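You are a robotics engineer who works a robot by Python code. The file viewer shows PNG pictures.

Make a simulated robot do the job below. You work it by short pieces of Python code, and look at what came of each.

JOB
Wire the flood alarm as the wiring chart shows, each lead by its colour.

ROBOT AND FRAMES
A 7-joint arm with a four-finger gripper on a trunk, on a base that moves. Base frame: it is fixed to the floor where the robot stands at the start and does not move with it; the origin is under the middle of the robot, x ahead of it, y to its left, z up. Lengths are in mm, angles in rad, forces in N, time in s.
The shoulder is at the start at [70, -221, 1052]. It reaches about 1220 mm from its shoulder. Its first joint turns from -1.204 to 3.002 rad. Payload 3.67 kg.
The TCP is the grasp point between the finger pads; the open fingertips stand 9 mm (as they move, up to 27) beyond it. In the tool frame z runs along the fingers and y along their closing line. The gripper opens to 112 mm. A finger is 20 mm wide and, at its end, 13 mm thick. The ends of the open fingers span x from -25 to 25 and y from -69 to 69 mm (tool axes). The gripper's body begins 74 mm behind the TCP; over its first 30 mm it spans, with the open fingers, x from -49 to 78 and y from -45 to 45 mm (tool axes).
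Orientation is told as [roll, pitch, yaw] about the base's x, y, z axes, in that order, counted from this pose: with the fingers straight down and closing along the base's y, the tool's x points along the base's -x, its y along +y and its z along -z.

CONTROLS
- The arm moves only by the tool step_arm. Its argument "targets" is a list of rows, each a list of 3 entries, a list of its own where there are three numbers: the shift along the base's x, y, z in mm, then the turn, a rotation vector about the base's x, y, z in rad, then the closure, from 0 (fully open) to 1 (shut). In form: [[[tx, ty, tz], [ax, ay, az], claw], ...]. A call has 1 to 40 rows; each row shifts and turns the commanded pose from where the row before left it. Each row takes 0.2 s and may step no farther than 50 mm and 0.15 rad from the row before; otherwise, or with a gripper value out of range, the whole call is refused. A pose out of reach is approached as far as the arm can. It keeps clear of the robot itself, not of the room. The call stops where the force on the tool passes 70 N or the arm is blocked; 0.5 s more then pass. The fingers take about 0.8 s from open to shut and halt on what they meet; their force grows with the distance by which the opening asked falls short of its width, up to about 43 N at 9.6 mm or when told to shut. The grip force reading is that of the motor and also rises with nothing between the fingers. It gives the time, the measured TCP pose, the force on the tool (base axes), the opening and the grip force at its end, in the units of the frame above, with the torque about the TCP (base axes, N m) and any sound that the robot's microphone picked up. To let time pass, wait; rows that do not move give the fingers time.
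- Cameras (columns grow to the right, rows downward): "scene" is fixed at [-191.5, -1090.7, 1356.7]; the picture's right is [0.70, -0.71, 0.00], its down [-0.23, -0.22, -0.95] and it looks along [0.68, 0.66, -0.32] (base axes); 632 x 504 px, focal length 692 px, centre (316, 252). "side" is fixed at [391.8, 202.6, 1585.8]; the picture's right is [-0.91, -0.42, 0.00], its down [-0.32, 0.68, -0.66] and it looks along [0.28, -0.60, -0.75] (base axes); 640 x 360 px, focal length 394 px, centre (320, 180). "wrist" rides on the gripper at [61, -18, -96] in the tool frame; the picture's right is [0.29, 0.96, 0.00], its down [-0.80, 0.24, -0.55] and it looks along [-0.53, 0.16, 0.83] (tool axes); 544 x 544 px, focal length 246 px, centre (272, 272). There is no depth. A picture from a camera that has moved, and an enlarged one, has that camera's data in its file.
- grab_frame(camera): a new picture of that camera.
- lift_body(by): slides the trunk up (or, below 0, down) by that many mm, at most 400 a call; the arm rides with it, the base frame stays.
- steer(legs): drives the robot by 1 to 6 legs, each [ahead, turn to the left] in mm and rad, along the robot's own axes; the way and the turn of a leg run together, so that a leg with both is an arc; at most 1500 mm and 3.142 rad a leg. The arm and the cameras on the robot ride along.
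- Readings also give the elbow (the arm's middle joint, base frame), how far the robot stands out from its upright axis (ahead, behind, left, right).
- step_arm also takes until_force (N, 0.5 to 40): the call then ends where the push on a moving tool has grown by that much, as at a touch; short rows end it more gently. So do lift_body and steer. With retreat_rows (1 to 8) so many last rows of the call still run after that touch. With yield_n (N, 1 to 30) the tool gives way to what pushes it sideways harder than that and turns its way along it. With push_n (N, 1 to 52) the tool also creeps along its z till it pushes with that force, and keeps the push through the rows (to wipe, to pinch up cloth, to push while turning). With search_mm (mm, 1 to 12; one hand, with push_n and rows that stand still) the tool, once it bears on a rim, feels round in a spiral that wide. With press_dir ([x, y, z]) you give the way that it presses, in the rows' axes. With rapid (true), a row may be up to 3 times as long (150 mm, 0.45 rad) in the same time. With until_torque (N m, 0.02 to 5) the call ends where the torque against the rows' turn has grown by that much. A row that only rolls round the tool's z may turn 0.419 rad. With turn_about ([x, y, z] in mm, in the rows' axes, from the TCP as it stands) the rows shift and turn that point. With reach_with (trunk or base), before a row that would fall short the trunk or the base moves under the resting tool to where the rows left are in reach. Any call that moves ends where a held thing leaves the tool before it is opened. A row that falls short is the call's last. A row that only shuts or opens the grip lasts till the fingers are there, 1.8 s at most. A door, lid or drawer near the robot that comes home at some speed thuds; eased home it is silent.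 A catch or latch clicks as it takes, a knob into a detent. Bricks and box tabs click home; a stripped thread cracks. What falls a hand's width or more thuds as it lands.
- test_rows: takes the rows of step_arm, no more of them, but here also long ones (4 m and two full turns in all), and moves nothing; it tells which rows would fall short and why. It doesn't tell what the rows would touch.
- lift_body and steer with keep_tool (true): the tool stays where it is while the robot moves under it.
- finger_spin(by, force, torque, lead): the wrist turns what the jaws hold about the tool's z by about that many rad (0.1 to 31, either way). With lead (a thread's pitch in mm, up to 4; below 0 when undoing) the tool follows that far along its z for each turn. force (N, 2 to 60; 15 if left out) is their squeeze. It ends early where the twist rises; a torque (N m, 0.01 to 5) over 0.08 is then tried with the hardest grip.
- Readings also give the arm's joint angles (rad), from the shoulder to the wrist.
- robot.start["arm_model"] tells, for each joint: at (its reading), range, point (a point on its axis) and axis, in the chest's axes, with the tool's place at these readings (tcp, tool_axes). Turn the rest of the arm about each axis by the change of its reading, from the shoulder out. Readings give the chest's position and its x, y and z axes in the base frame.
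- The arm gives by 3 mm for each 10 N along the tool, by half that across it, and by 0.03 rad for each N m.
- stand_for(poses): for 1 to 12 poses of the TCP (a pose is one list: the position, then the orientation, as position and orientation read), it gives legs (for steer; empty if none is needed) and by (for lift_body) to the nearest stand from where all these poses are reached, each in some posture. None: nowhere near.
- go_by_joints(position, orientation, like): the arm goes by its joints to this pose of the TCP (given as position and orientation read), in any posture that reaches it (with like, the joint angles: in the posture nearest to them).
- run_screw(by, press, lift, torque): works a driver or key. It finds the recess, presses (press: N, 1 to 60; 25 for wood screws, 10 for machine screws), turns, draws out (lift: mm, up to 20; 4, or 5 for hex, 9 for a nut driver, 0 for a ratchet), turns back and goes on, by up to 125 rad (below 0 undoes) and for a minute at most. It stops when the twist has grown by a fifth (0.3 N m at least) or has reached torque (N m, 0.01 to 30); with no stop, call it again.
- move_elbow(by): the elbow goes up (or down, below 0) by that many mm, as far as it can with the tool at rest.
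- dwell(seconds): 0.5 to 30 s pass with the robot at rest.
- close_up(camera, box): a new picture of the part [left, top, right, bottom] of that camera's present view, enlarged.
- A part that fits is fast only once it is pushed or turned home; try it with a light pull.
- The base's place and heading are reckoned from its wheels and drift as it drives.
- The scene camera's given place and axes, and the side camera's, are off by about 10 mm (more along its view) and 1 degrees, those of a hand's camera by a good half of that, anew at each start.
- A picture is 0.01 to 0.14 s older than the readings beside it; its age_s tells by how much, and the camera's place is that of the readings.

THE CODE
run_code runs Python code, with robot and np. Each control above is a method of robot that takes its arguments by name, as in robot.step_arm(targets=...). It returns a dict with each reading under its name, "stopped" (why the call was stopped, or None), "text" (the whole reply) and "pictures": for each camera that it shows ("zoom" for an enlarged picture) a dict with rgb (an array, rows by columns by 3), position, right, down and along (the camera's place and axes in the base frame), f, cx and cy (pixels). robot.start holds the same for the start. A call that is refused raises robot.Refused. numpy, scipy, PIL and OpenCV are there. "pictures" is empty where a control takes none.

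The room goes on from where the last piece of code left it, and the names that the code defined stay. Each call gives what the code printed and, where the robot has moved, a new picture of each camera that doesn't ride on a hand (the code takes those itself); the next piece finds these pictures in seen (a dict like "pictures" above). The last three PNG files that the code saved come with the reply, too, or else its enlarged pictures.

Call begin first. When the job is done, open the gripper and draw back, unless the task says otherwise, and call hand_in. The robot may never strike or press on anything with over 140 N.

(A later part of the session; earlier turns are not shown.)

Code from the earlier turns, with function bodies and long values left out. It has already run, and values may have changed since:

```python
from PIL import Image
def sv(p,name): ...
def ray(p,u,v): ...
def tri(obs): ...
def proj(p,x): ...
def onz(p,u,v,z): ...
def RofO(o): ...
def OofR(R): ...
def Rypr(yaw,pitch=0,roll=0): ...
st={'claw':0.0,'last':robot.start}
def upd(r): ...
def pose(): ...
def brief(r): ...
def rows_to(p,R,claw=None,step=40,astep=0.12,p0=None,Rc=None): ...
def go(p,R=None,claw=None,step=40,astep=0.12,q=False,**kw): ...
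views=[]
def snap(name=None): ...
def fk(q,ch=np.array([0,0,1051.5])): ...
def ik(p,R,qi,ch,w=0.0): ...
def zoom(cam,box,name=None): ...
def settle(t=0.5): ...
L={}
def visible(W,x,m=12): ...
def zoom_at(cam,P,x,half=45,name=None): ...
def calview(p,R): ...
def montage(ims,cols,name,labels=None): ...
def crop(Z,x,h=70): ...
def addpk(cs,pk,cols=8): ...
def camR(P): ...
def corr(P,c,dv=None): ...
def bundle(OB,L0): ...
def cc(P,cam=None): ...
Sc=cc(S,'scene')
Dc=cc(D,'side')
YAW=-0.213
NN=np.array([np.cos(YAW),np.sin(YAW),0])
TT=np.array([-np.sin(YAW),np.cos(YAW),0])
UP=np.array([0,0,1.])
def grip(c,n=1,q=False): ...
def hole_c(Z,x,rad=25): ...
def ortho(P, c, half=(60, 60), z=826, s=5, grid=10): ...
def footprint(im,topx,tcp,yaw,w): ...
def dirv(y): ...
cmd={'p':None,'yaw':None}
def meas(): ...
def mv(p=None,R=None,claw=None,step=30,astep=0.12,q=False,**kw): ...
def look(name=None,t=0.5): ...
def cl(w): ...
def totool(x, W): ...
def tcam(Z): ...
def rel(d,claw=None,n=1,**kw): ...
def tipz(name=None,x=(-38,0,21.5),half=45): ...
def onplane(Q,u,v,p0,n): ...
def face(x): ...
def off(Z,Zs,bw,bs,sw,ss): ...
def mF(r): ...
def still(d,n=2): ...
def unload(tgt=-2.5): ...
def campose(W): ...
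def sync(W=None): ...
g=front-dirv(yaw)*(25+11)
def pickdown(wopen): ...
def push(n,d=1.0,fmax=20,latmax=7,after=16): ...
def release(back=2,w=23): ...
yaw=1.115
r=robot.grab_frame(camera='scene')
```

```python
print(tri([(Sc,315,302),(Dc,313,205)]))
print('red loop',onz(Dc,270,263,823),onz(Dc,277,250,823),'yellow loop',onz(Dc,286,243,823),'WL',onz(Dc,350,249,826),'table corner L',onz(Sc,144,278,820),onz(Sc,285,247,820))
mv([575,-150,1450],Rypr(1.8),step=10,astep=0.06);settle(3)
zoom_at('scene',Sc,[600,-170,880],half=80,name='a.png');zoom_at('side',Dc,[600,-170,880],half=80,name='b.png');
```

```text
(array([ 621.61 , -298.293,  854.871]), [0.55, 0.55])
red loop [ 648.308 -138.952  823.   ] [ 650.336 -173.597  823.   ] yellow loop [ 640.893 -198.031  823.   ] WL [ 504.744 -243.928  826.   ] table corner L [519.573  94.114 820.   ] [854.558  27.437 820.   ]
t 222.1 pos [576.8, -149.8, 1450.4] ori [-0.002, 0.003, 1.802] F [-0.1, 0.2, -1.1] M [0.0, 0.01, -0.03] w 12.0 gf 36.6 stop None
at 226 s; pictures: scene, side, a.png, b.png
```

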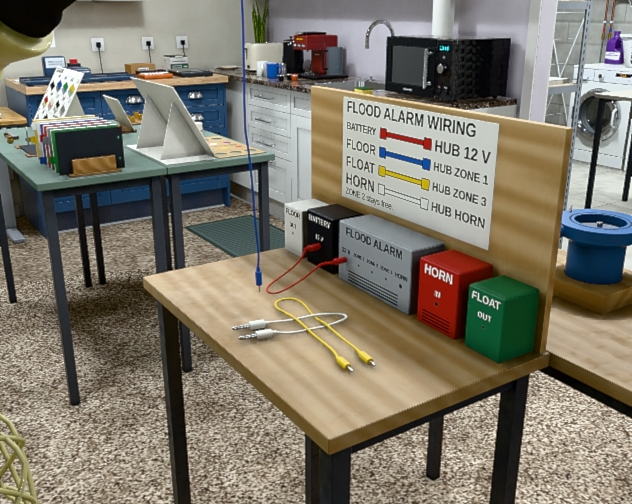

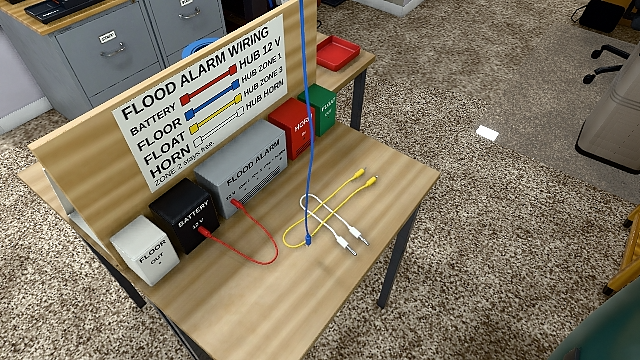

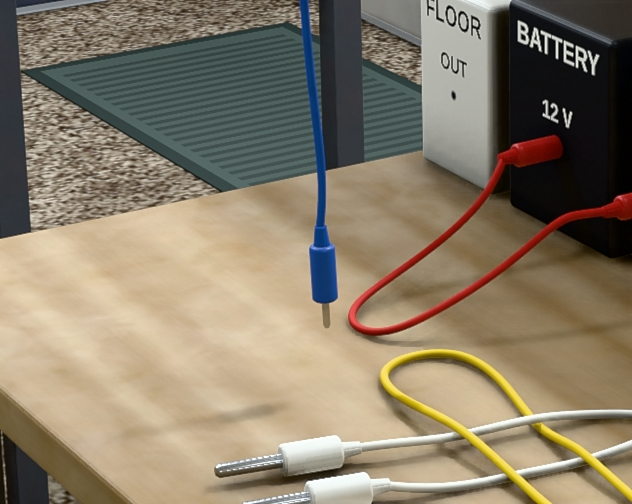

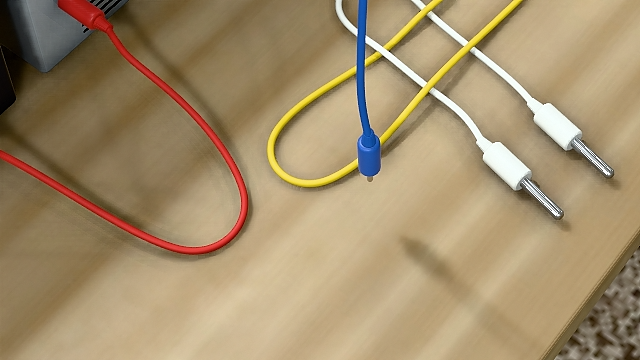

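```python
print(tri([(Sc,259,292),(Dc,308,247)]))
mv([570,-120,1440],step=6,q=True);settle(2)
mv([570,-118,1414],step=4,q=True)
mv([555,-50,1385],step=6,q=True);mv([548,-10,1320],step=8,q=True);settle()
zoom_at('scene',Sc,[580,-120,860],half=80,name='a.png');zoom_at('side',Dc,[580,-120,860],half=80,name='b.png');
```

```text
(array([ 582.871, -192.853,  854.491]), [0.36, 0.36])
at 239 s; pictures: scene, side, a.png, b.png
```

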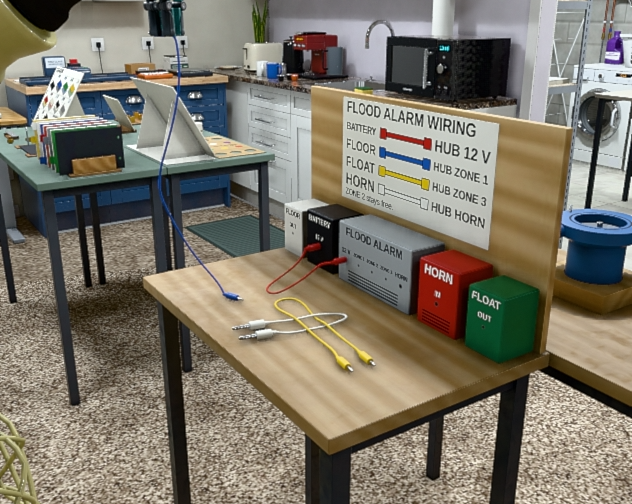

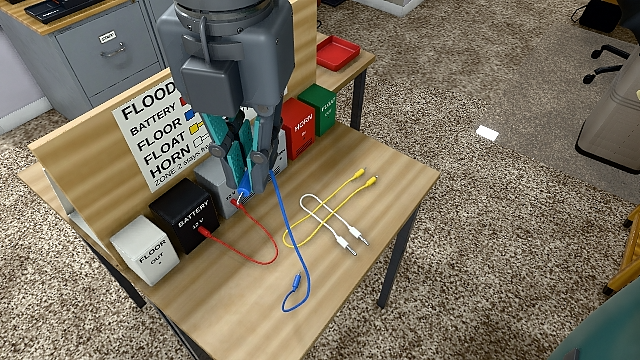

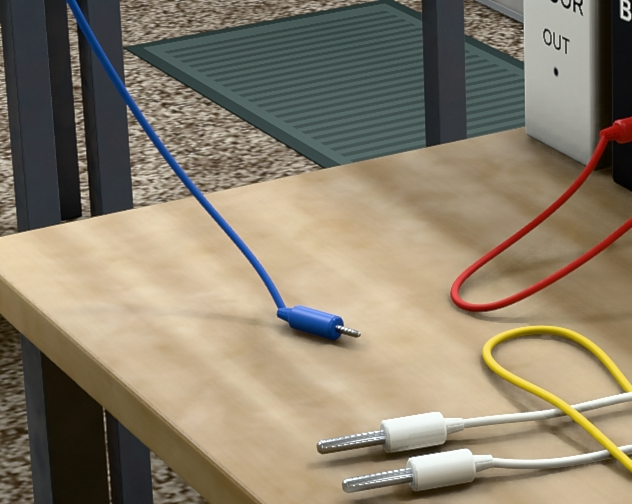

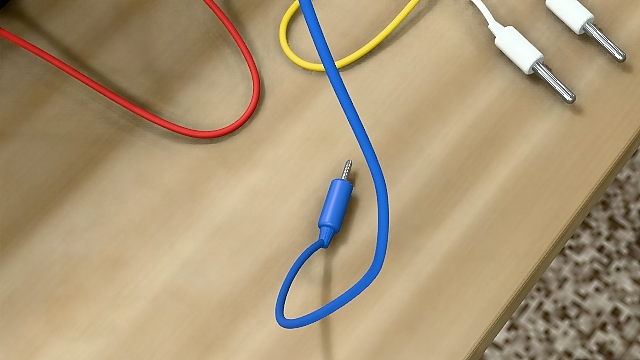

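```python
mv([600,10,1220],Rypr(1.1),step=10,astep=0.08,q=True);mv([680,15,1080],Rypr(0.3),step=10,astep=0.08,q=True);settle()
sv(robot.grab_frame(camera='scene')['pictures']['scene'],'a.png')
sock='floor';p=L[sock]-NN*(43+12)+UP*22.5
mv(p-NN*25+UP*30,Rypr(YAW),step=10,q=True);W=look();sync();mv(p,Rypr(YAW),step=6,q=True);W=look()
Z=tipz('b.png',x=(-43,0,22));Zs=zoom_at('scene',Sc,L[sock]-NN*20,half=40,name='c.png')
```

```text
cmd [752.683  -7.479 923.547] err [ 0.717  1.979  0.053  0.    -0.004  0.007] cam err [ 0.111  1.438  0.482 -0.    -0.002  0.006] q [1.934, 0.262, 0.771, 1.663, -1.196, -0.881, 1.328]
cmd [777.118 -12.764 893.547] err [-1.118 -1.336  0.453 -0.006  0.005 -0.007] cam err [-2.198 -1.573  0.583 -0.006  0.005 -0.005] q [1.883, 0.246, 0.756, 1.583, -1.18, -0.878, 1.279]
at 256 s; pictures: scene, side, a.png, b.png, c.png
```

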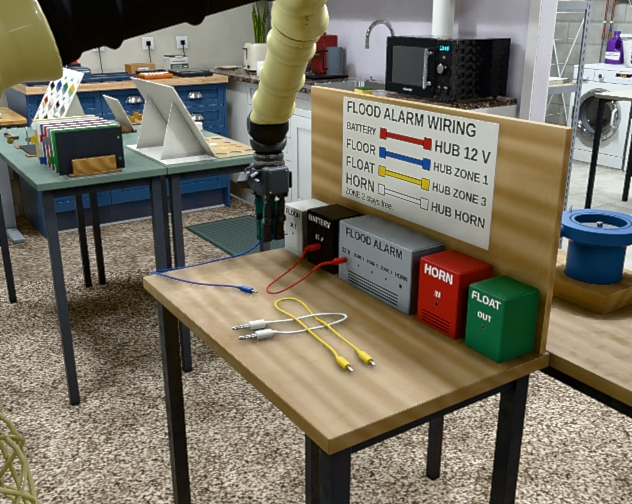

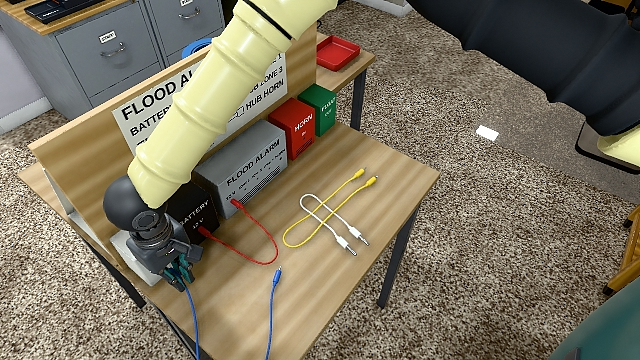

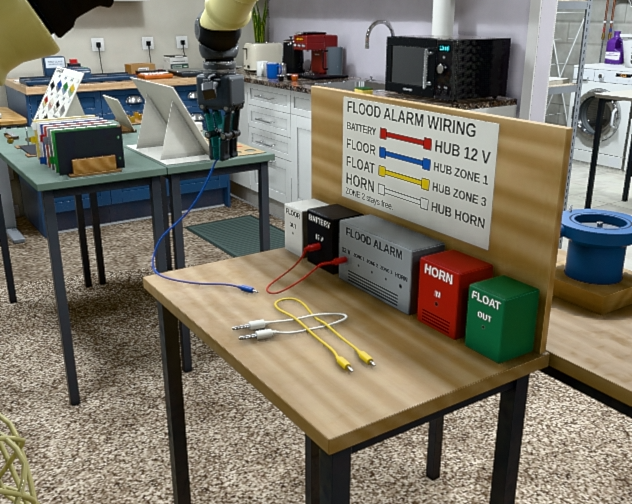

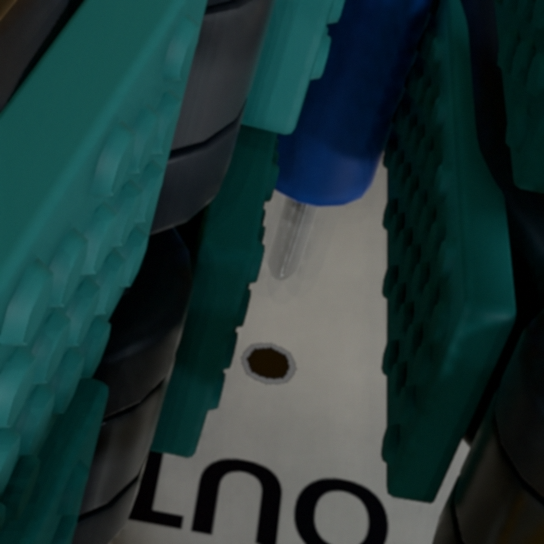

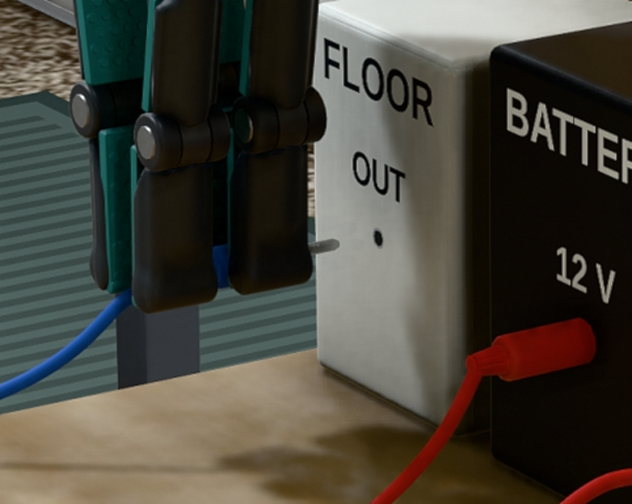

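```python
o_=off(Z,Zs,(283,269),(334.5,244.5),(268,363),(378.5,238.5))
rel(NN*(-o_[0]-5.5)-TT*o_[1]-UP*o_[2],n=4);W=look()
Z=tipz('a.png',x=(-43,0,22));Zs=zoom_at('scene',Sc,L[sock]-NN*20,half=40,name='b.png')
```

```text
ball-socket (n,t,z) [-15.316  -1.665   1.598] [0.29, 0.29] [0.08, 0.08] ball tool [-41.789   0.732  21.572] sock tool [-57.103   2.48   23.095]
t 257.1 pos [786.2, -14.5, 892.3] ori [-0.007, 0.004, -0.22] F [0.0, -1.4, -0.1] M [0.01, 0.01, 0.0] w 12.0 gf 36.4 stop None
cmd [787.064 -13.212 891.949] err [-1.164 -1.188  0.351 -0.006  0.005 -0.007] cam err [-1.314 -1.215  1.966 -0.006  0.004 -0.004] q [1.871, 0.248, 0.77, 1.553, -1.176, -0.895, 1.258]
at 258 s; pictures: scene, side, a.png, b.png
```

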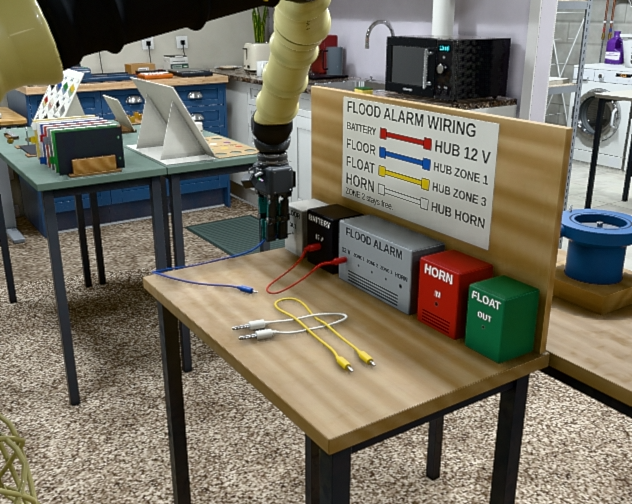

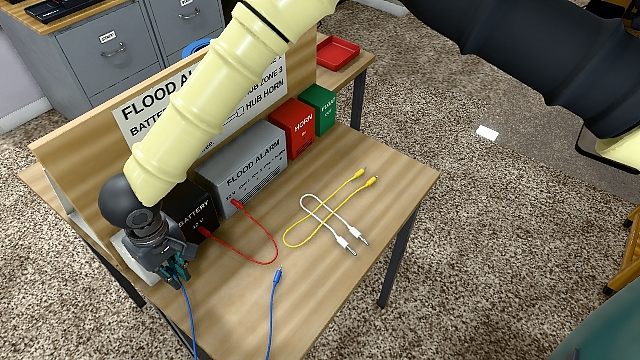

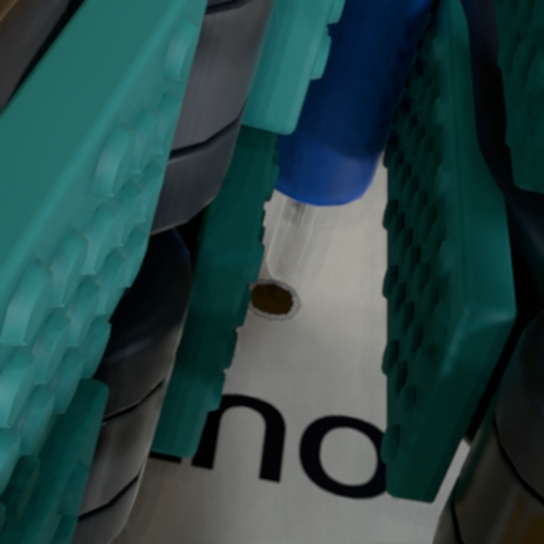

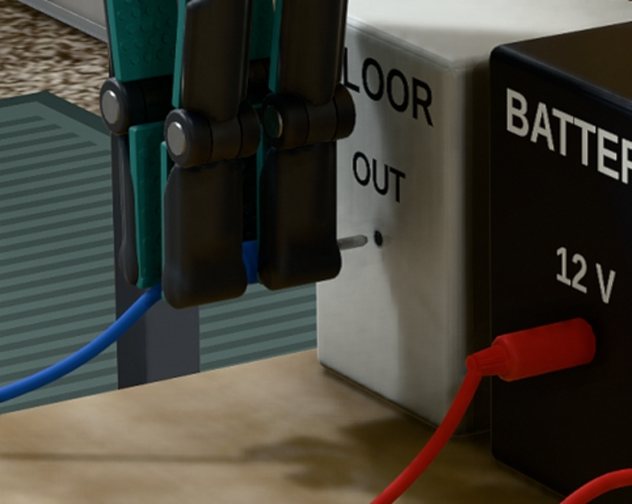

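```python
o_=off(Z,Zs,(283,269),(362,240.5),(272,299),(378.5,238.5))
rel(NN*1-TT*o_[1]*0.8-UP*o_[2]*0.8)
push(12,fmax=5)
W=look();Z=tipz('a.png',x=(-43,0,22));Zs=zoom_at('scene',Sc,L[sock]-NN*20,half=40,name='b.png')
```

```text
ball-socket (n,t,z) [-5.146  0.131  0.479] [0.75, 0.75] [0.49, 0.49] ball tool [-42.046   0.913  22.52 ] sock tool [-47.194   0.806  22.986]
t 258.5 pos [786.2, -14.7, 892.1] ori [-0.007, 0.004, -0.22] F [-0.2, 0.2, -0.3] M [-0.01, -0.03, -0.05] w 12.0 gf 36.0 stop None
0 gap 44.5 [152.593 892.7  ] F [-0.037 -0.397 -0.53 ] M [-0.01, 0.02, -0.04] w 12.0  
1 gap 43.4 [151.296 891.9  ] F [0.125 0.273 0.18 ] M [0.0, 0.01, 0.01] w 12.0  
2 gap 42.5 [151.605 892.2  ] F [ 0.057 -0.121  0.07 ] M [0.0, 0.0, -0.01] w 12.0  
3 gap 42.5 [151.507 892.2  ] F [-0.413  0.064 -0.26 ] M [0.0, 0.03, -0.01] w 12.0  
4 gap 39.6 [152.532 892.9  ] F [-0.024 -0.077 -0.11 ] M [0.01, 0.0, 0.03] w 12.0  
5 gap 39.5 [152.672 892.6  ] F [-0.403  1.059 -0.9  ] M [0.02, 0.02, 0.04] w 12.0  
6 gap 39.5 [152.554 892.   ] F [-2.147  0.323  0.52 ] M [0.0, 0.0, 0.02] w 12.0  
7 gap 37.2 [152.237 892.7  ] F [-2.766 -0.455  0.73 ] M [0.02, 0.03, 0.02] w 12.0  
8 gap 36.7 [152.342 892.7  ] F [-3.655 -0.32   0.7  ] M [0.01, 0.05, -0.04] w 12.0  
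9 gap 36.2 [152.155 892.1  ] F [-2.828  0.964  0.24 ] M [0.0, 0.07, 0.03] w 12.0  
10 gap 34.9 [152.744 892.4  ] F [-3.662 -0.004  0.16 ] M [-0.02, 0.09, 0.01] w 12.0  
11 gap 34.6 [152.808 892.5  ] F [-4.358 -0.001  0.92 ] M [0.01, 0.07, 0.01] w 12.0  
cmd [799.748 -16.062 891.566] err [-2.248 -0.138  0.934 -0.004  0.008 -0.007] cam err [-3.825 -0.72   0.377 -0.004  0.009 -0.004] q [1.861, 0.246, 0.773, 1.518, -1.159, -0.909, 1.227]
at 267 s; pictures: scene, side, a.png, b.png
```

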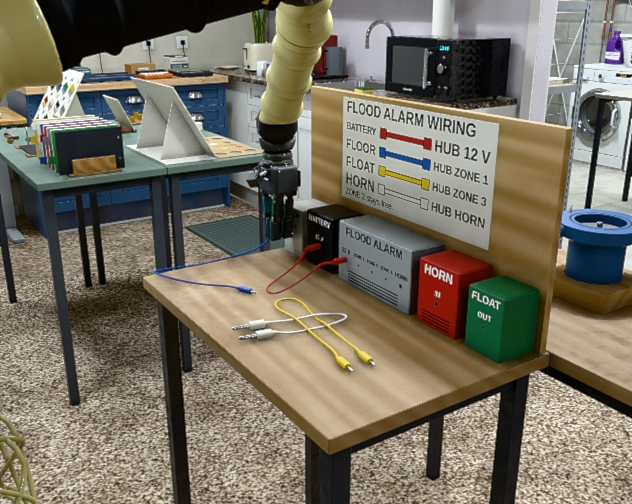

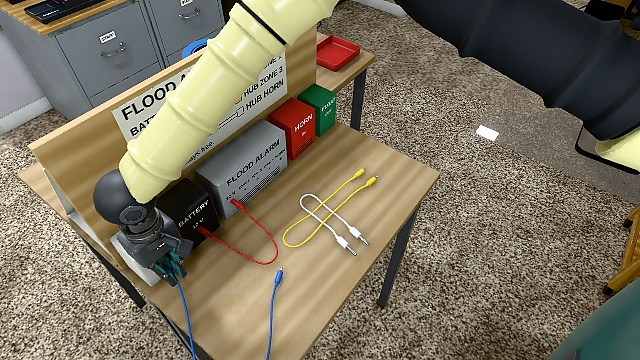

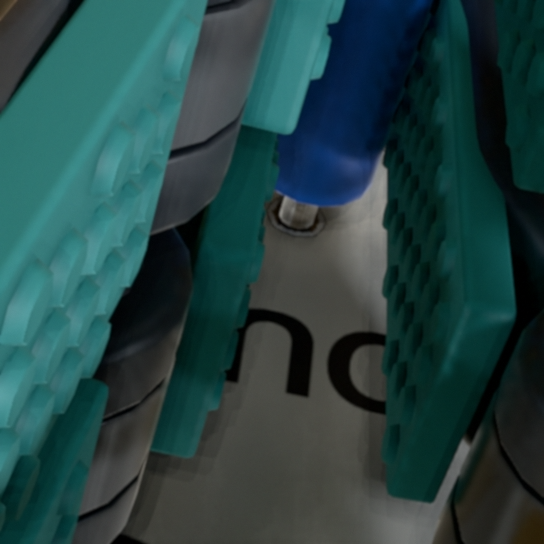

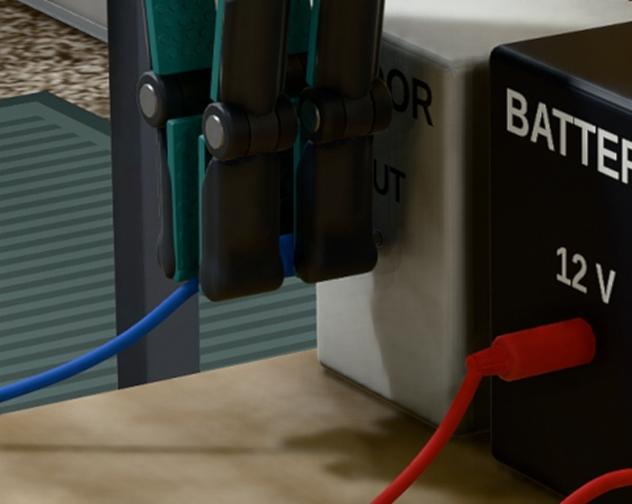

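```python
sn=push(16,fmax=20,after=14);print(sn)
W=look();Z=tipz('a.png',x=(-43,0,22))
if sn:
    release(2)
    Zs=zoom_at('scene',Sc,L[sock]-NN*20,half=40,name='b.png')
    mv([600,-90,950],Rypr(-1.15),claw=0.5,q=True);mv([600,-90,895],q=True);W=look('c.png');sync()
```

```text
0 gap 34.0 [152.327 892.4  ] F [-7.464 -0.97   0.59 ] M [-0.01, 0.14, -0.05] w 12.0  
1 gap 33.7 [152.39 892.4 ] F [-8.266 -0.713  0.55 ] M [0.0, 0.17, -0.03] w 12.0  
2 gap 33.5 [152.432 892.4  ] F [-8.794 -1.442  0.66 ] M [0.0, 0.2, -0.07] w 12.0  
3 gap 31.6 [153.03 891.6 ] F [-10.687  -0.828   0.11 ] M [0.04, 0.23, -0.07] w 12.0  
4 gap 31.5 [152.953 891.6  ] F [-11.088  -0.25    0.57 ] M [0.03, 0.25, -0.02] w 12.0  
5 gap 30.2 [152.62 893.3 ] F [-9.395 -0.651  0.51 ] M [-0.02, 0.21, -0.07] w 12.0  
6 gap 29.7 [152.628 893.2  ] F [-9.057 -0.271  0.48 ] M [0.03, 0.22, -0.03] w 12.0  snap
7 gap 29.0 [152.266 892.   ] F [-10.403  -0.766   0.92 ] M [0.01, 0.19, -0.01] w 12.0  
8 gap 29.0 [152.169 892.   ] F [-12.304  -0.349   0.56 ] M [0.02, 0.2, 0.02] w 12.0  
9 gap 29.0 [152.169 892.1  ] F [-15.629  -0.587   1.16 ] M [0.04, 0.22, -0.01] w 12.0  
True
cmd [809.522 -18.176 891.566] err [-6.922  0.276  0.534 -0.005  0.014 -0.003] cam err [-6.013 -0.114  1.754 -0.005  0.017 -0.004] q [1.852, 0.244, 0.777, 1.492, -1.141, -0.922, 1.199]
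unl 3 [788.169 152.05  891.9  ] [-7.191  0.655 -0.41 ] None
unl 1.2 [788.148 152.147 891.8  ] [-3.723 -0.007  0.35 ] None
unl 0.7 [788.072 152.029 891.8  ] [-3.278  1.44  -0.02 ] None
unl 0.7 [788.072 152.029 891.8  ] [-0.889  1.271 -1.9  ] None
t 279.0 pos [802.7, -18.3, 891.6] ori [-0.007, 0.006, -0.217] F [-0.1, 0.5, -1.0] M [0.0, -0.02, 0.02] w 22.5 gf 0.2 stop None
t 280.9 pos [801.4, -17.6, 936.7] ori [-0.007, 0.006, -0.217] F [-0.2, 0.7, -0.4] M [0.01, -0.01, 0.0] w 22.5 gf 0.1 stop None
cmd [763.024  -8.12  951.566] err [-0.124 -0.28   0.434 -0.004  0.006 -0.003] cam err [-1.682 -0.675  0.589 -0.004  0.005 -0.003] q [1.96, 0.272, 0.789, 1.646, -1.154, -0.927, 1.295]
cmd [600. -90. 895.] err [ 0.8    1.7   -1.4    0.003  0.001  0.006] cam err [-0.302  0.421  0.291  0.003  0.001  0.006] q [2.136, 0.23, 0.463, 2.077, -1.332, -0.522, 2.519]
at 286 s; pictures: scene, side, a.png, b.png, c.png
```

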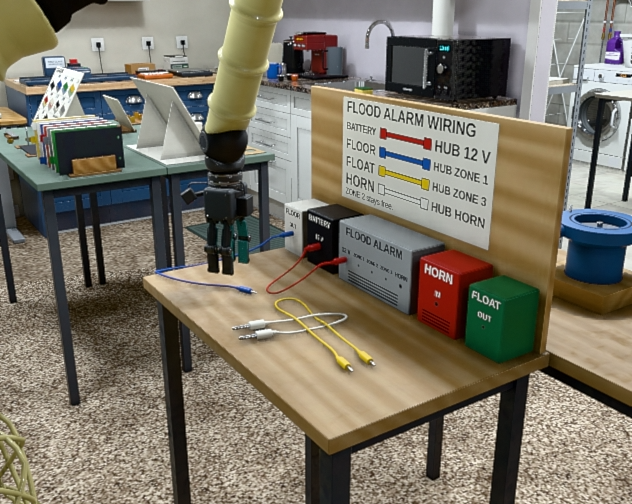

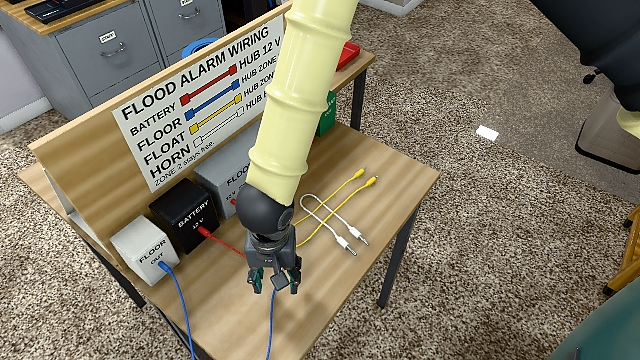

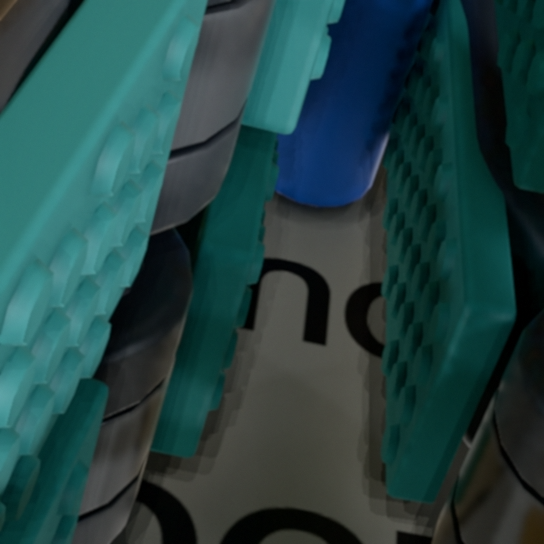

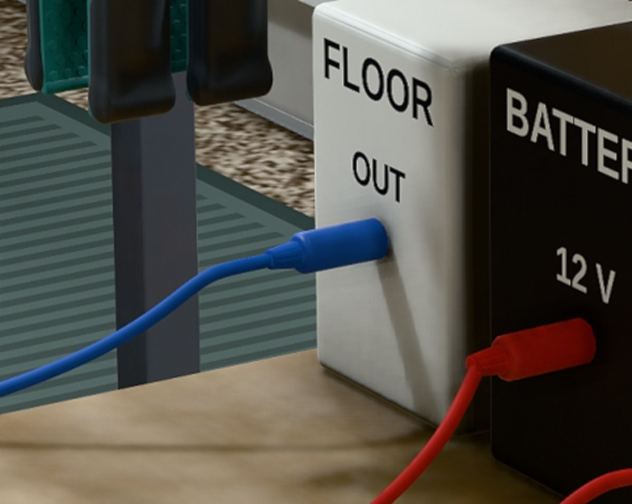

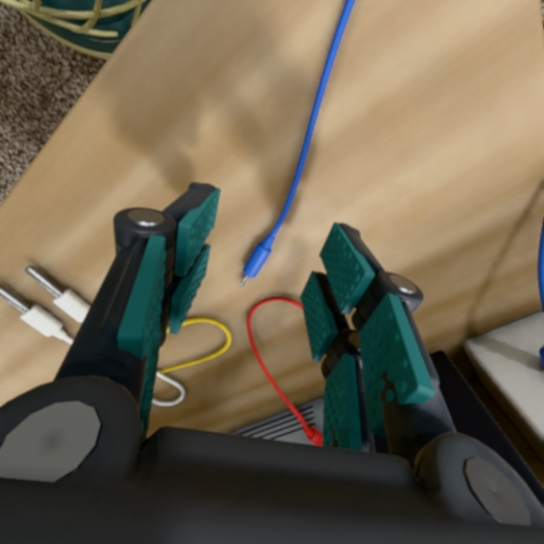

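```python
def planview(c,name,z=827,half=40,s=10,w=None,zh=70):
    W=views[-1];Z=zoom_at('wrist',cc(W),[c[0],c[1],z],half=zh)
    im,tp,tw=ortho(Z,c,(half,half),z=z,s=s)
    if w: pc,Rn=campose(W);footprint(im,tp,pc,OofR(Rn)[2],w)
    Image.fromarray(im).save(name);return tw
c=onz(cc(W),262,252,827);print(c)
tw=planview(c,'a.png')
```

```text
[ 613.201 -109.726  827.   ]
at 286 s; pictures: a.png
```

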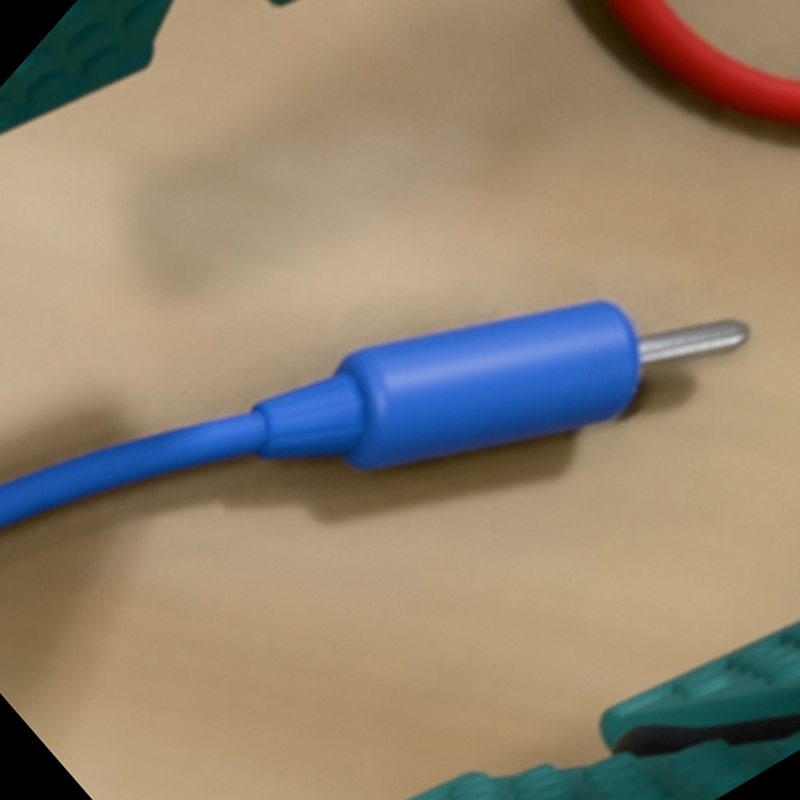

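```python
def approach(front,rear,a=6.5,w=22,yawref=0,z=827):
    global yaw,g
    yaw=np.arctan2(*(front-rear)[[1,0]]);yaw=(yaw-yawref+np.pi)%(2*np.pi)-np.pi+yawref
    g=front-dirv(yaw)*(25+a);print('front',front,'yaw',yaw)
    mv([g[0],g[1],870],Rypr(yaw),claw=cl(w),q=True,step=15);grip(cl(w),q=True);W=look()
    pc,Rn=campose(W)
    e=g[:2]-pc[:2]
    return e
def grasp(w,d):
    pickdown(w);W=look();tipz('a.png',x=(-20,0,21),half=70)
    grip(cl(d+3.5),q=True);grip(cl(max(0,d-9.5)),2);W=look();sync()
    tipz('b.png',x=(-30,0,21),half=60)
    zoom_at('scene',Sc,cmd['p']+[0,0,-10],half=53,name='c.png')
e=approach(tw(618,358),tw(348,412),yawref=-1.3);print(e)
tw=planview(g+dirv(yaw)*10,'a.png',w=22)
```

```text
front [ 617.401 -131.526  827.   ] yaw -1.3734007669450128
cmd [ 611.224 -100.638  870.   ] err [ 0.376 -0.562 -0.7   -0.003  0.    -0.008] cam err [-0.178  0.091 -0.671 -0.002 -0.001 -0.009] q [2.107, 0.204, 0.414, 2.04, -1.332, -0.473, 2.735]
[ 0.178 -0.091]
at 287 s; pictures: scene, side, a.png
```

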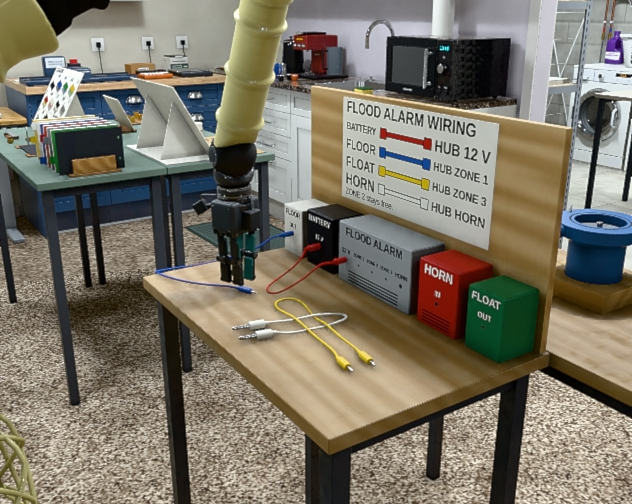

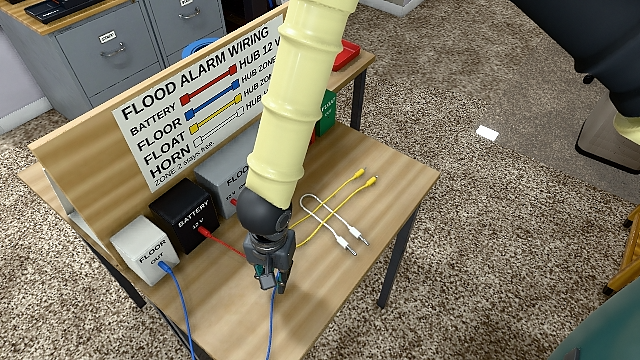

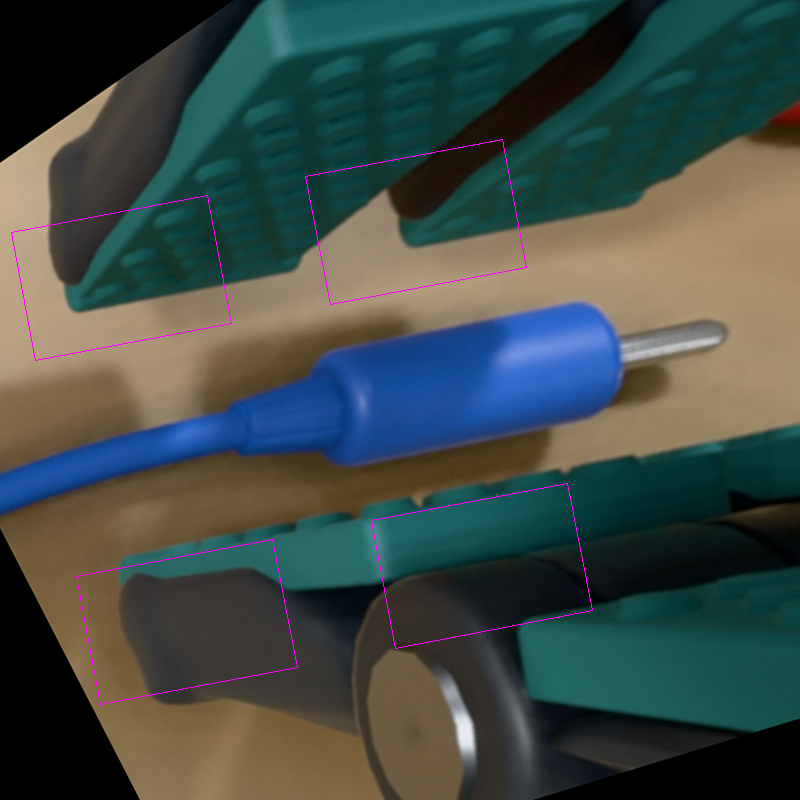

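```python
grasp(22,12)
def present(sk,tipx,zt=22,standoff=12):
    global sock,Z,Zs,W,TX
    sock=sk;TX=tipx;p=L[sock]-NN*(tipx+standoff)+UP*zt
    mv(p-NN*20+UP*8,Rypr(YAW),step=12,q=True);W=look();sync();mv(p,Rypr(YAW),step=6,q=True);W=look();pics()
def pics():
    global Z,Zs
    Z=tipz('b.png',x=(-TX,0,22));Zs=zoom_at('scene',Sc,L[sock]-NN*20,half=40,name='c.png')
mv(cmd['p']+UP*65,step=12,q=True);mv([640,-210,915],Rypr(-0.8),step=12,q=True)
present('z1',43)
```

```text
t 291.9 pos [612.6, -101.7, 845.7] ori [-0.001, -0.003, -1.381] F [-0.1, -0.5, 1.5] M [0.01, -0.01, 0.04] w 21.6 gf 0.1 stop stopped in row 17: the force on the tool changed by as much as was asked; the commanded pose now lies on the row's line, as far along as the tool got
t 292.3 pos [612.5, -102.6, 847.1] ori [-0.001, -0.003, -1.381] F [-0.1, -0.5, 0.8] M [0.01, 0.05, -0.02] w 21.6 gf 0.0 stop None
cmd [ 612.6 -101.7  846.7] err [-0.1   -0.8    0.4   -0.003  0.    -0.008] cam err [-0.938 -1.043  2.592 -0.003 -0.001 -0.006] q [2.075, 0.182, 0.393, 2.021, -1.36, -0.442, 2.761]
t 294.5 pos [612.8, -102.0, 847.2] ori [-0.001, -0.003, -1.381] F [-0.3, 0.9, 0.9] M [-0.02, 0.01, -0.04] w 12.0 gf 31.0 stop None
cmd [ 612.6 -101.7  846.7] err [ 0.2   -0.3    0.5   -0.003  0.    -0.008] cam err [-0.9   -1.099  3.048 -0.002 -0.001 -0.006] q [2.075, 0.183, 0.393, 2.021, -1.358, -0.443, 2.758]
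cmd [ 706.896 -245.271  900.223] err [ 2.004  0.871 -1.523  0.     0.    -0.004] cam err [ 1.152  2.144  0.286 -0.    -0.    -0.002] q [2.061, 0.583, 0.518, 1.859, -1.285, -0.763, 1.143]
cmd [ 726.444 -249.499  892.223] err [-1.144  0.299 -0.523  0.     0.    -0.005] cam err [-2.127 -1.03  -0.644 -0.002  0.    -0.003] q [2.035, 0.578, 0.525, 1.808, -1.26, -0.766, 1.101]
at 304 s; pictures: scene, side, a.png, b.png, c.png
```

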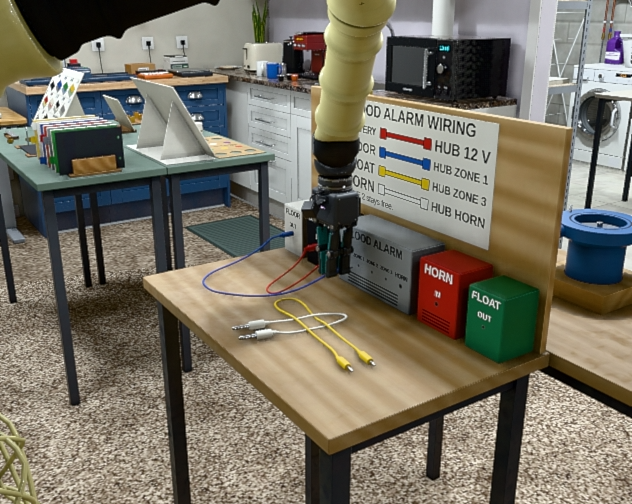

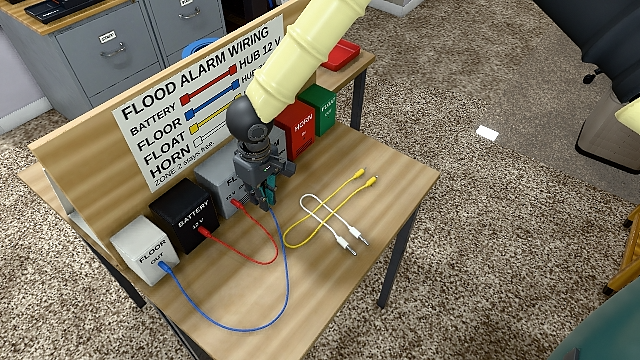

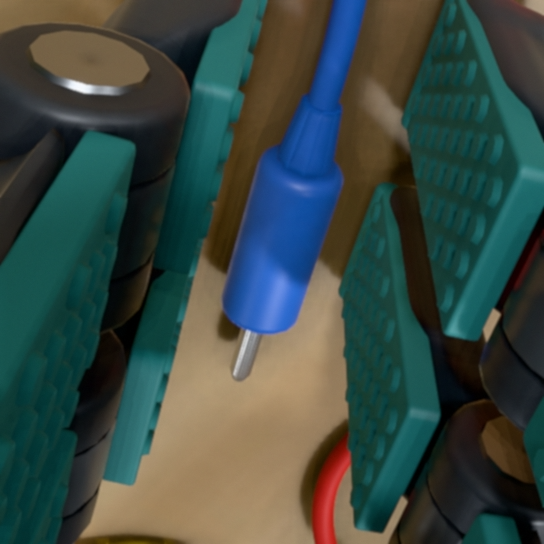

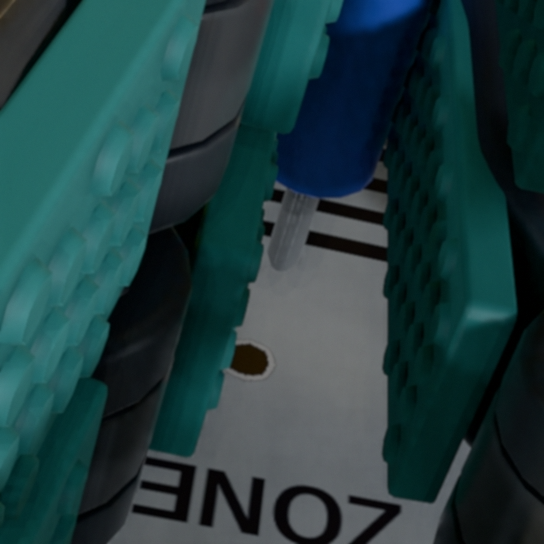

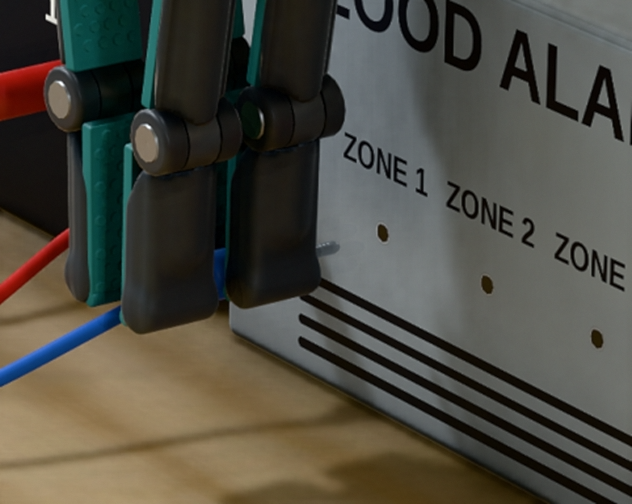

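```python
o_=off(Z,Zs,(282,257),(334.5,247),(247,360),(383,233))
rel(NN*(-o_[0]-5.5)-TT*o_[1]-UP*o_[2],n=4);W=look();pics()
```

```text
ball-socket (n,t,z) [-14.56    0.324  -0.662] [0.26, 0.26] [0.32, 0.32] ball tool [-40.662   0.147  21.235] sock tool [-55.223  -0.139  20.575]
t 305.5 pos [733.7, -252.2, 893.1] ori [0.0, 0.0, -0.218] F [0.2, -0.5, 0.0] M [0.03, -0.01, 0.0] w 12.0 gf 30.4 stop None
cmd [ 735.231 -251.731  892.885] err [-1.431 -0.569  0.115  0.     0.    -0.005] cam err [-0.756 -1.229  1.001 -0.    -0.001 -0.003] q [2.023, 0.585, 0.539, 1.785, -1.257, -0.78, 1.084]
at 306 s; pictures: scene, side, b.png, c.png
```

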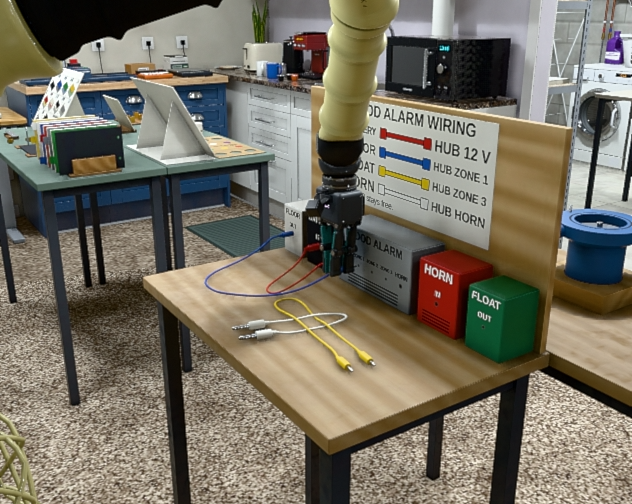

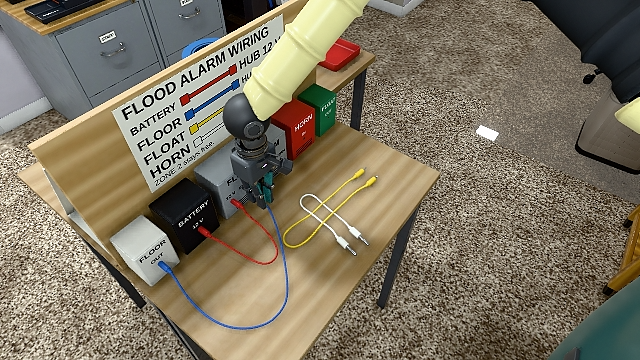

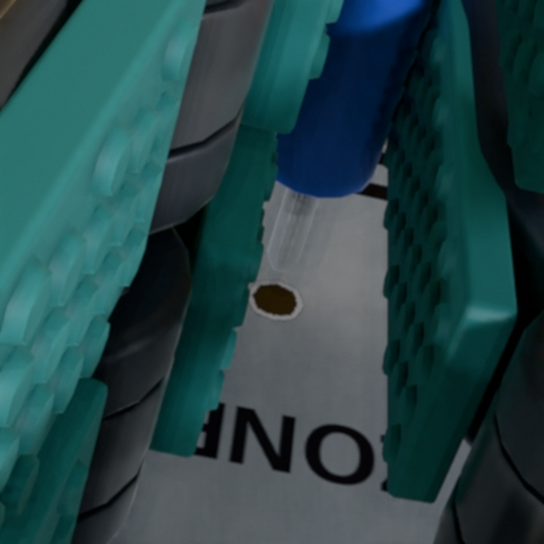

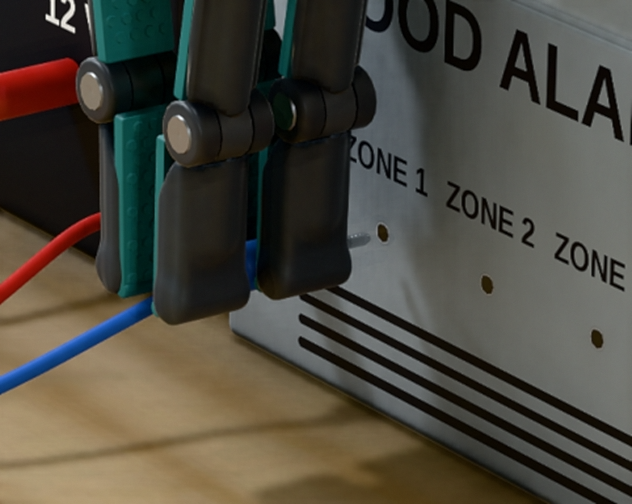

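```python
o_=off(Z,Zs,(282,257),(366,239),(276,301),(383,233))
rel(NN*1-TT*o_[1]*0.8-UP*o_[2]*0.8)
push(12,fmax=5)
W=look();pics()
```

```text
ball-socket (n,t,z) [-5.813 -0.744 -0.2  ] [0.8, 0.8] [0.87, 0.87] ball tool [-40.928   0.56   23.06 ] sock tool [-46.739   1.323  22.868]
t 306.4 pos [736.7, -251.8, 894.5] ori [0.0, 0.0, -0.218] F [-0.2, 0.6, -1.0] M [-0.03, 0.02, -0.01] w 12.0 gf 30.5 stop None
0 gap 44.1 [-90.704 894.   ] F [-0.058  0.223 -0.41 ] M [0.0, 0.01, 0.03] w 12.0  
1 gap 43.8 [-90.738 893.2  ] F [ 0.539  0.301 -0.07 ] M [0.01, -0.02, 0.02] w 12.0  
2 gap 42.1 [-90.379 892.1  ] F [0.223 0.386 0.04 ] M [-0.03, 0.0, 0.02] w 12.0  
3 gap 42.0 [-89.534 892.6  ] F [ 0.216 -0.004 -0.26 ] M [0.03, 0.02, 0.01] w 12.0  
4 gap 41.2 [-89.776 892.2  ] F [-0.642  0.035 -0.32 ] M [-0.02, -0.01, 0.03] w 12.0  
5 gap 39.6 [-90.339 892.9  ] F [-1.565 -0.236  0.38 ] M [0.03, 0.05, -0.05] w 12.0  
6 gap 39.2 [-90.255 893.   ] F [-2.196 -1.201 -1.62 ] M [0.01, 0.11, -0.09] w 12.0  
7 gap 37.6 [-90.838 892.3  ] F [-2.524 -1.763  0.47 ] M [-0.03, 0.06, -0.1] w 12.0  
8 gap 38.7 [-90.344 892.8  ] F [-3.52  -0.894 -0.9  ] M [0.01, 0.11, -0.01] w 12.0  
9 gap 38.2 [-90.455 892.9  ] F [-4.267 -0.943 -1.39 ] M [0.04, 0.17, -0.03] w 12.0  
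10 gap 37.1 [-90.733 892.6  ] F [-2.61  -0.278 -0.5  ] M [0.01, 0.15, 0.02] w 12.0  
11 gap 35.2 [-90.722 892.5  ] F [-3.091 -0.137 -1.14 ] M [0.05, 0.12, 0.0] w 12.0  
cmd [ 748.063 -253.898  893.045] err [-2.363 -0.202 -0.545  0.001  0.004 -0.002] cam err [-2.258 -0.675 -0.155  0.002  0.003 -0.002] q [2.011, 0.579, 0.55, 1.751, -1.23, -0.792, 1.049]
at 315 s; pictures: scene, side, b.png, c.png
```

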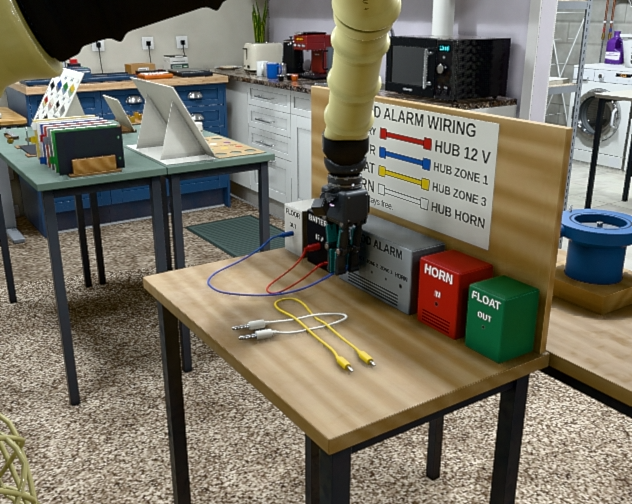

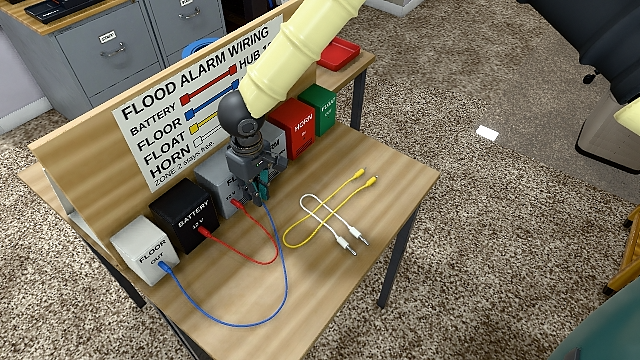

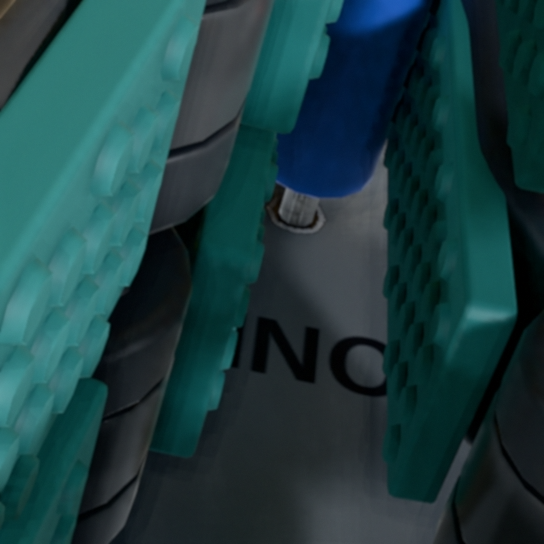

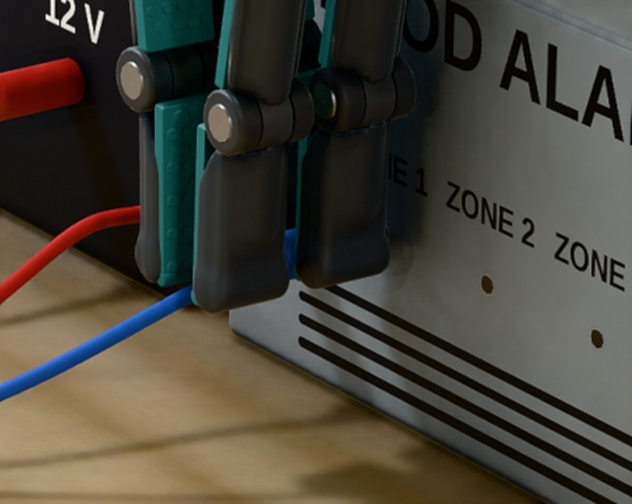

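```python
sn=push(18,fmax=20,after=14);print(sn)
if sn:
    release(2,w=22)
    Zs=zoom_at('scene',Sc,L[sock]-NN*20,half=40,name='a.png')
    mv([560,-340,1000],Rypr(YAW),claw=0.0,q=True);W=look('b.png');sync();V5=W
    im,tp,tw=ortho(W,[600,-340],(170,230),s=2.4);Image.fromarray(im).save('c.png')
```

```text
0 gap 34.4 [-91.356 892.9  ] F [-5.105  0.093  0.57 ] M [0.01, 0.1, -0.01] w 12.0  
1 gap 34.0 [-91.488 891.5  ] F [-6.231 -0.805 -0.88 ] M [0.0, 0.19, -0.06] w 12.0  
2 gap 33.5 [-91.794 891.3  ] F [-7.947 -1.811  0.24 ] M [0.01, 0.22, -0.06] w 12.0  
3 gap 33.7 [-91.327 893.6  ] F [-9.734 -0.264 -1.17 ] M [0.05, 0.23, 0.01] w 12.0  
4 gap 33.3 [-91.221 893.7  ] F [-11.376  -1.376  -0.57 ] M [0.03, 0.27, -0.07] w 12.0  
5 gap 30.1 [-90.838 892.9  ] F [-8.903 -1.271 -0.77 ] M [0.07, 0.26, -0.01] w 12.0  
6 gap 29.5 [-91.34 891.4 ] F [-8.77  -0.321 -0.89 ] M [0.03, 0.26, -0.01] w 12.0  snap
7 gap 28.3 [-89.85 894.  ] F [-9.638 -0.519 -0.61 ] M [0.04, 0.26, -0.01] w 12.0  
8 gap 28.3 [-89.731 894.1  ] F [-13.286  -1.912   0.26 ] M [0.03, 0.25, -0.1] w 12.0  
9 gap 28.3 [-89.731 894.1  ] F [-13.007  -2.066  -0.07 ] M [0.02, 0.27, -0.1] w 12.0  
10 gap 28.2 [-89.612 894.1  ] F [-16.87   -3.505   2.4  ] M [-0.02, 0.27, -0.15] w 12.0  
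True
unl 3 [789.489 -89.633 893.9  ] [-9.56  -2.774  1.52 ] None
unl 1.8 [789.37  -89.556 893.8  ] [-3.714 -2.839  1.06 ] None
unl 0.7 [789.37  -89.556 893.7  ] [-3.913 -2.391  0.65 ] None
unl 0.7 [789.294 -89.675 893.6  ] [ 0.438 -1.696  0.97 ] None
t 327.4 pos [751.0, -255.3, 893.0] ori [0.001, -0.007, -0.212] F [0.2, 0.1, -0.1] M [0.0, 0.01, 0.04] w 21.9 gf 0.1 stop None
t 329.4 pos [749.7, -256.0, 936.9] ori [0.001, -0.007, -0.212] F [-0.6, 0.4, 0.2] M [0.04, 0.03, -0.02] w 21.9 gf 0.2 stop None
cmd [ 711.738 -246.042  953.045] err [ 0.662  0.942  0.555 -0.    -0.006  0.   ] cam err [ 0.532 -0.436  1.361  0.001 -0.005  0.002] q [2.135, 0.616, 0.543, 1.88, -1.243, -0.833, 1.107]
cmd [ 560. -340. 1000.] err [-1.2   -1.3   -2.     0.001  0.001 -0.   ] cam err [-1.481 -1.88  -0.976  0.004  0.003  0.002] q [2.464, 0.89, 0.291, 2.229, -1.401, -0.878, 1.138]
at 333 s; pictures: scene, side, a.png, b.png, c.png
```

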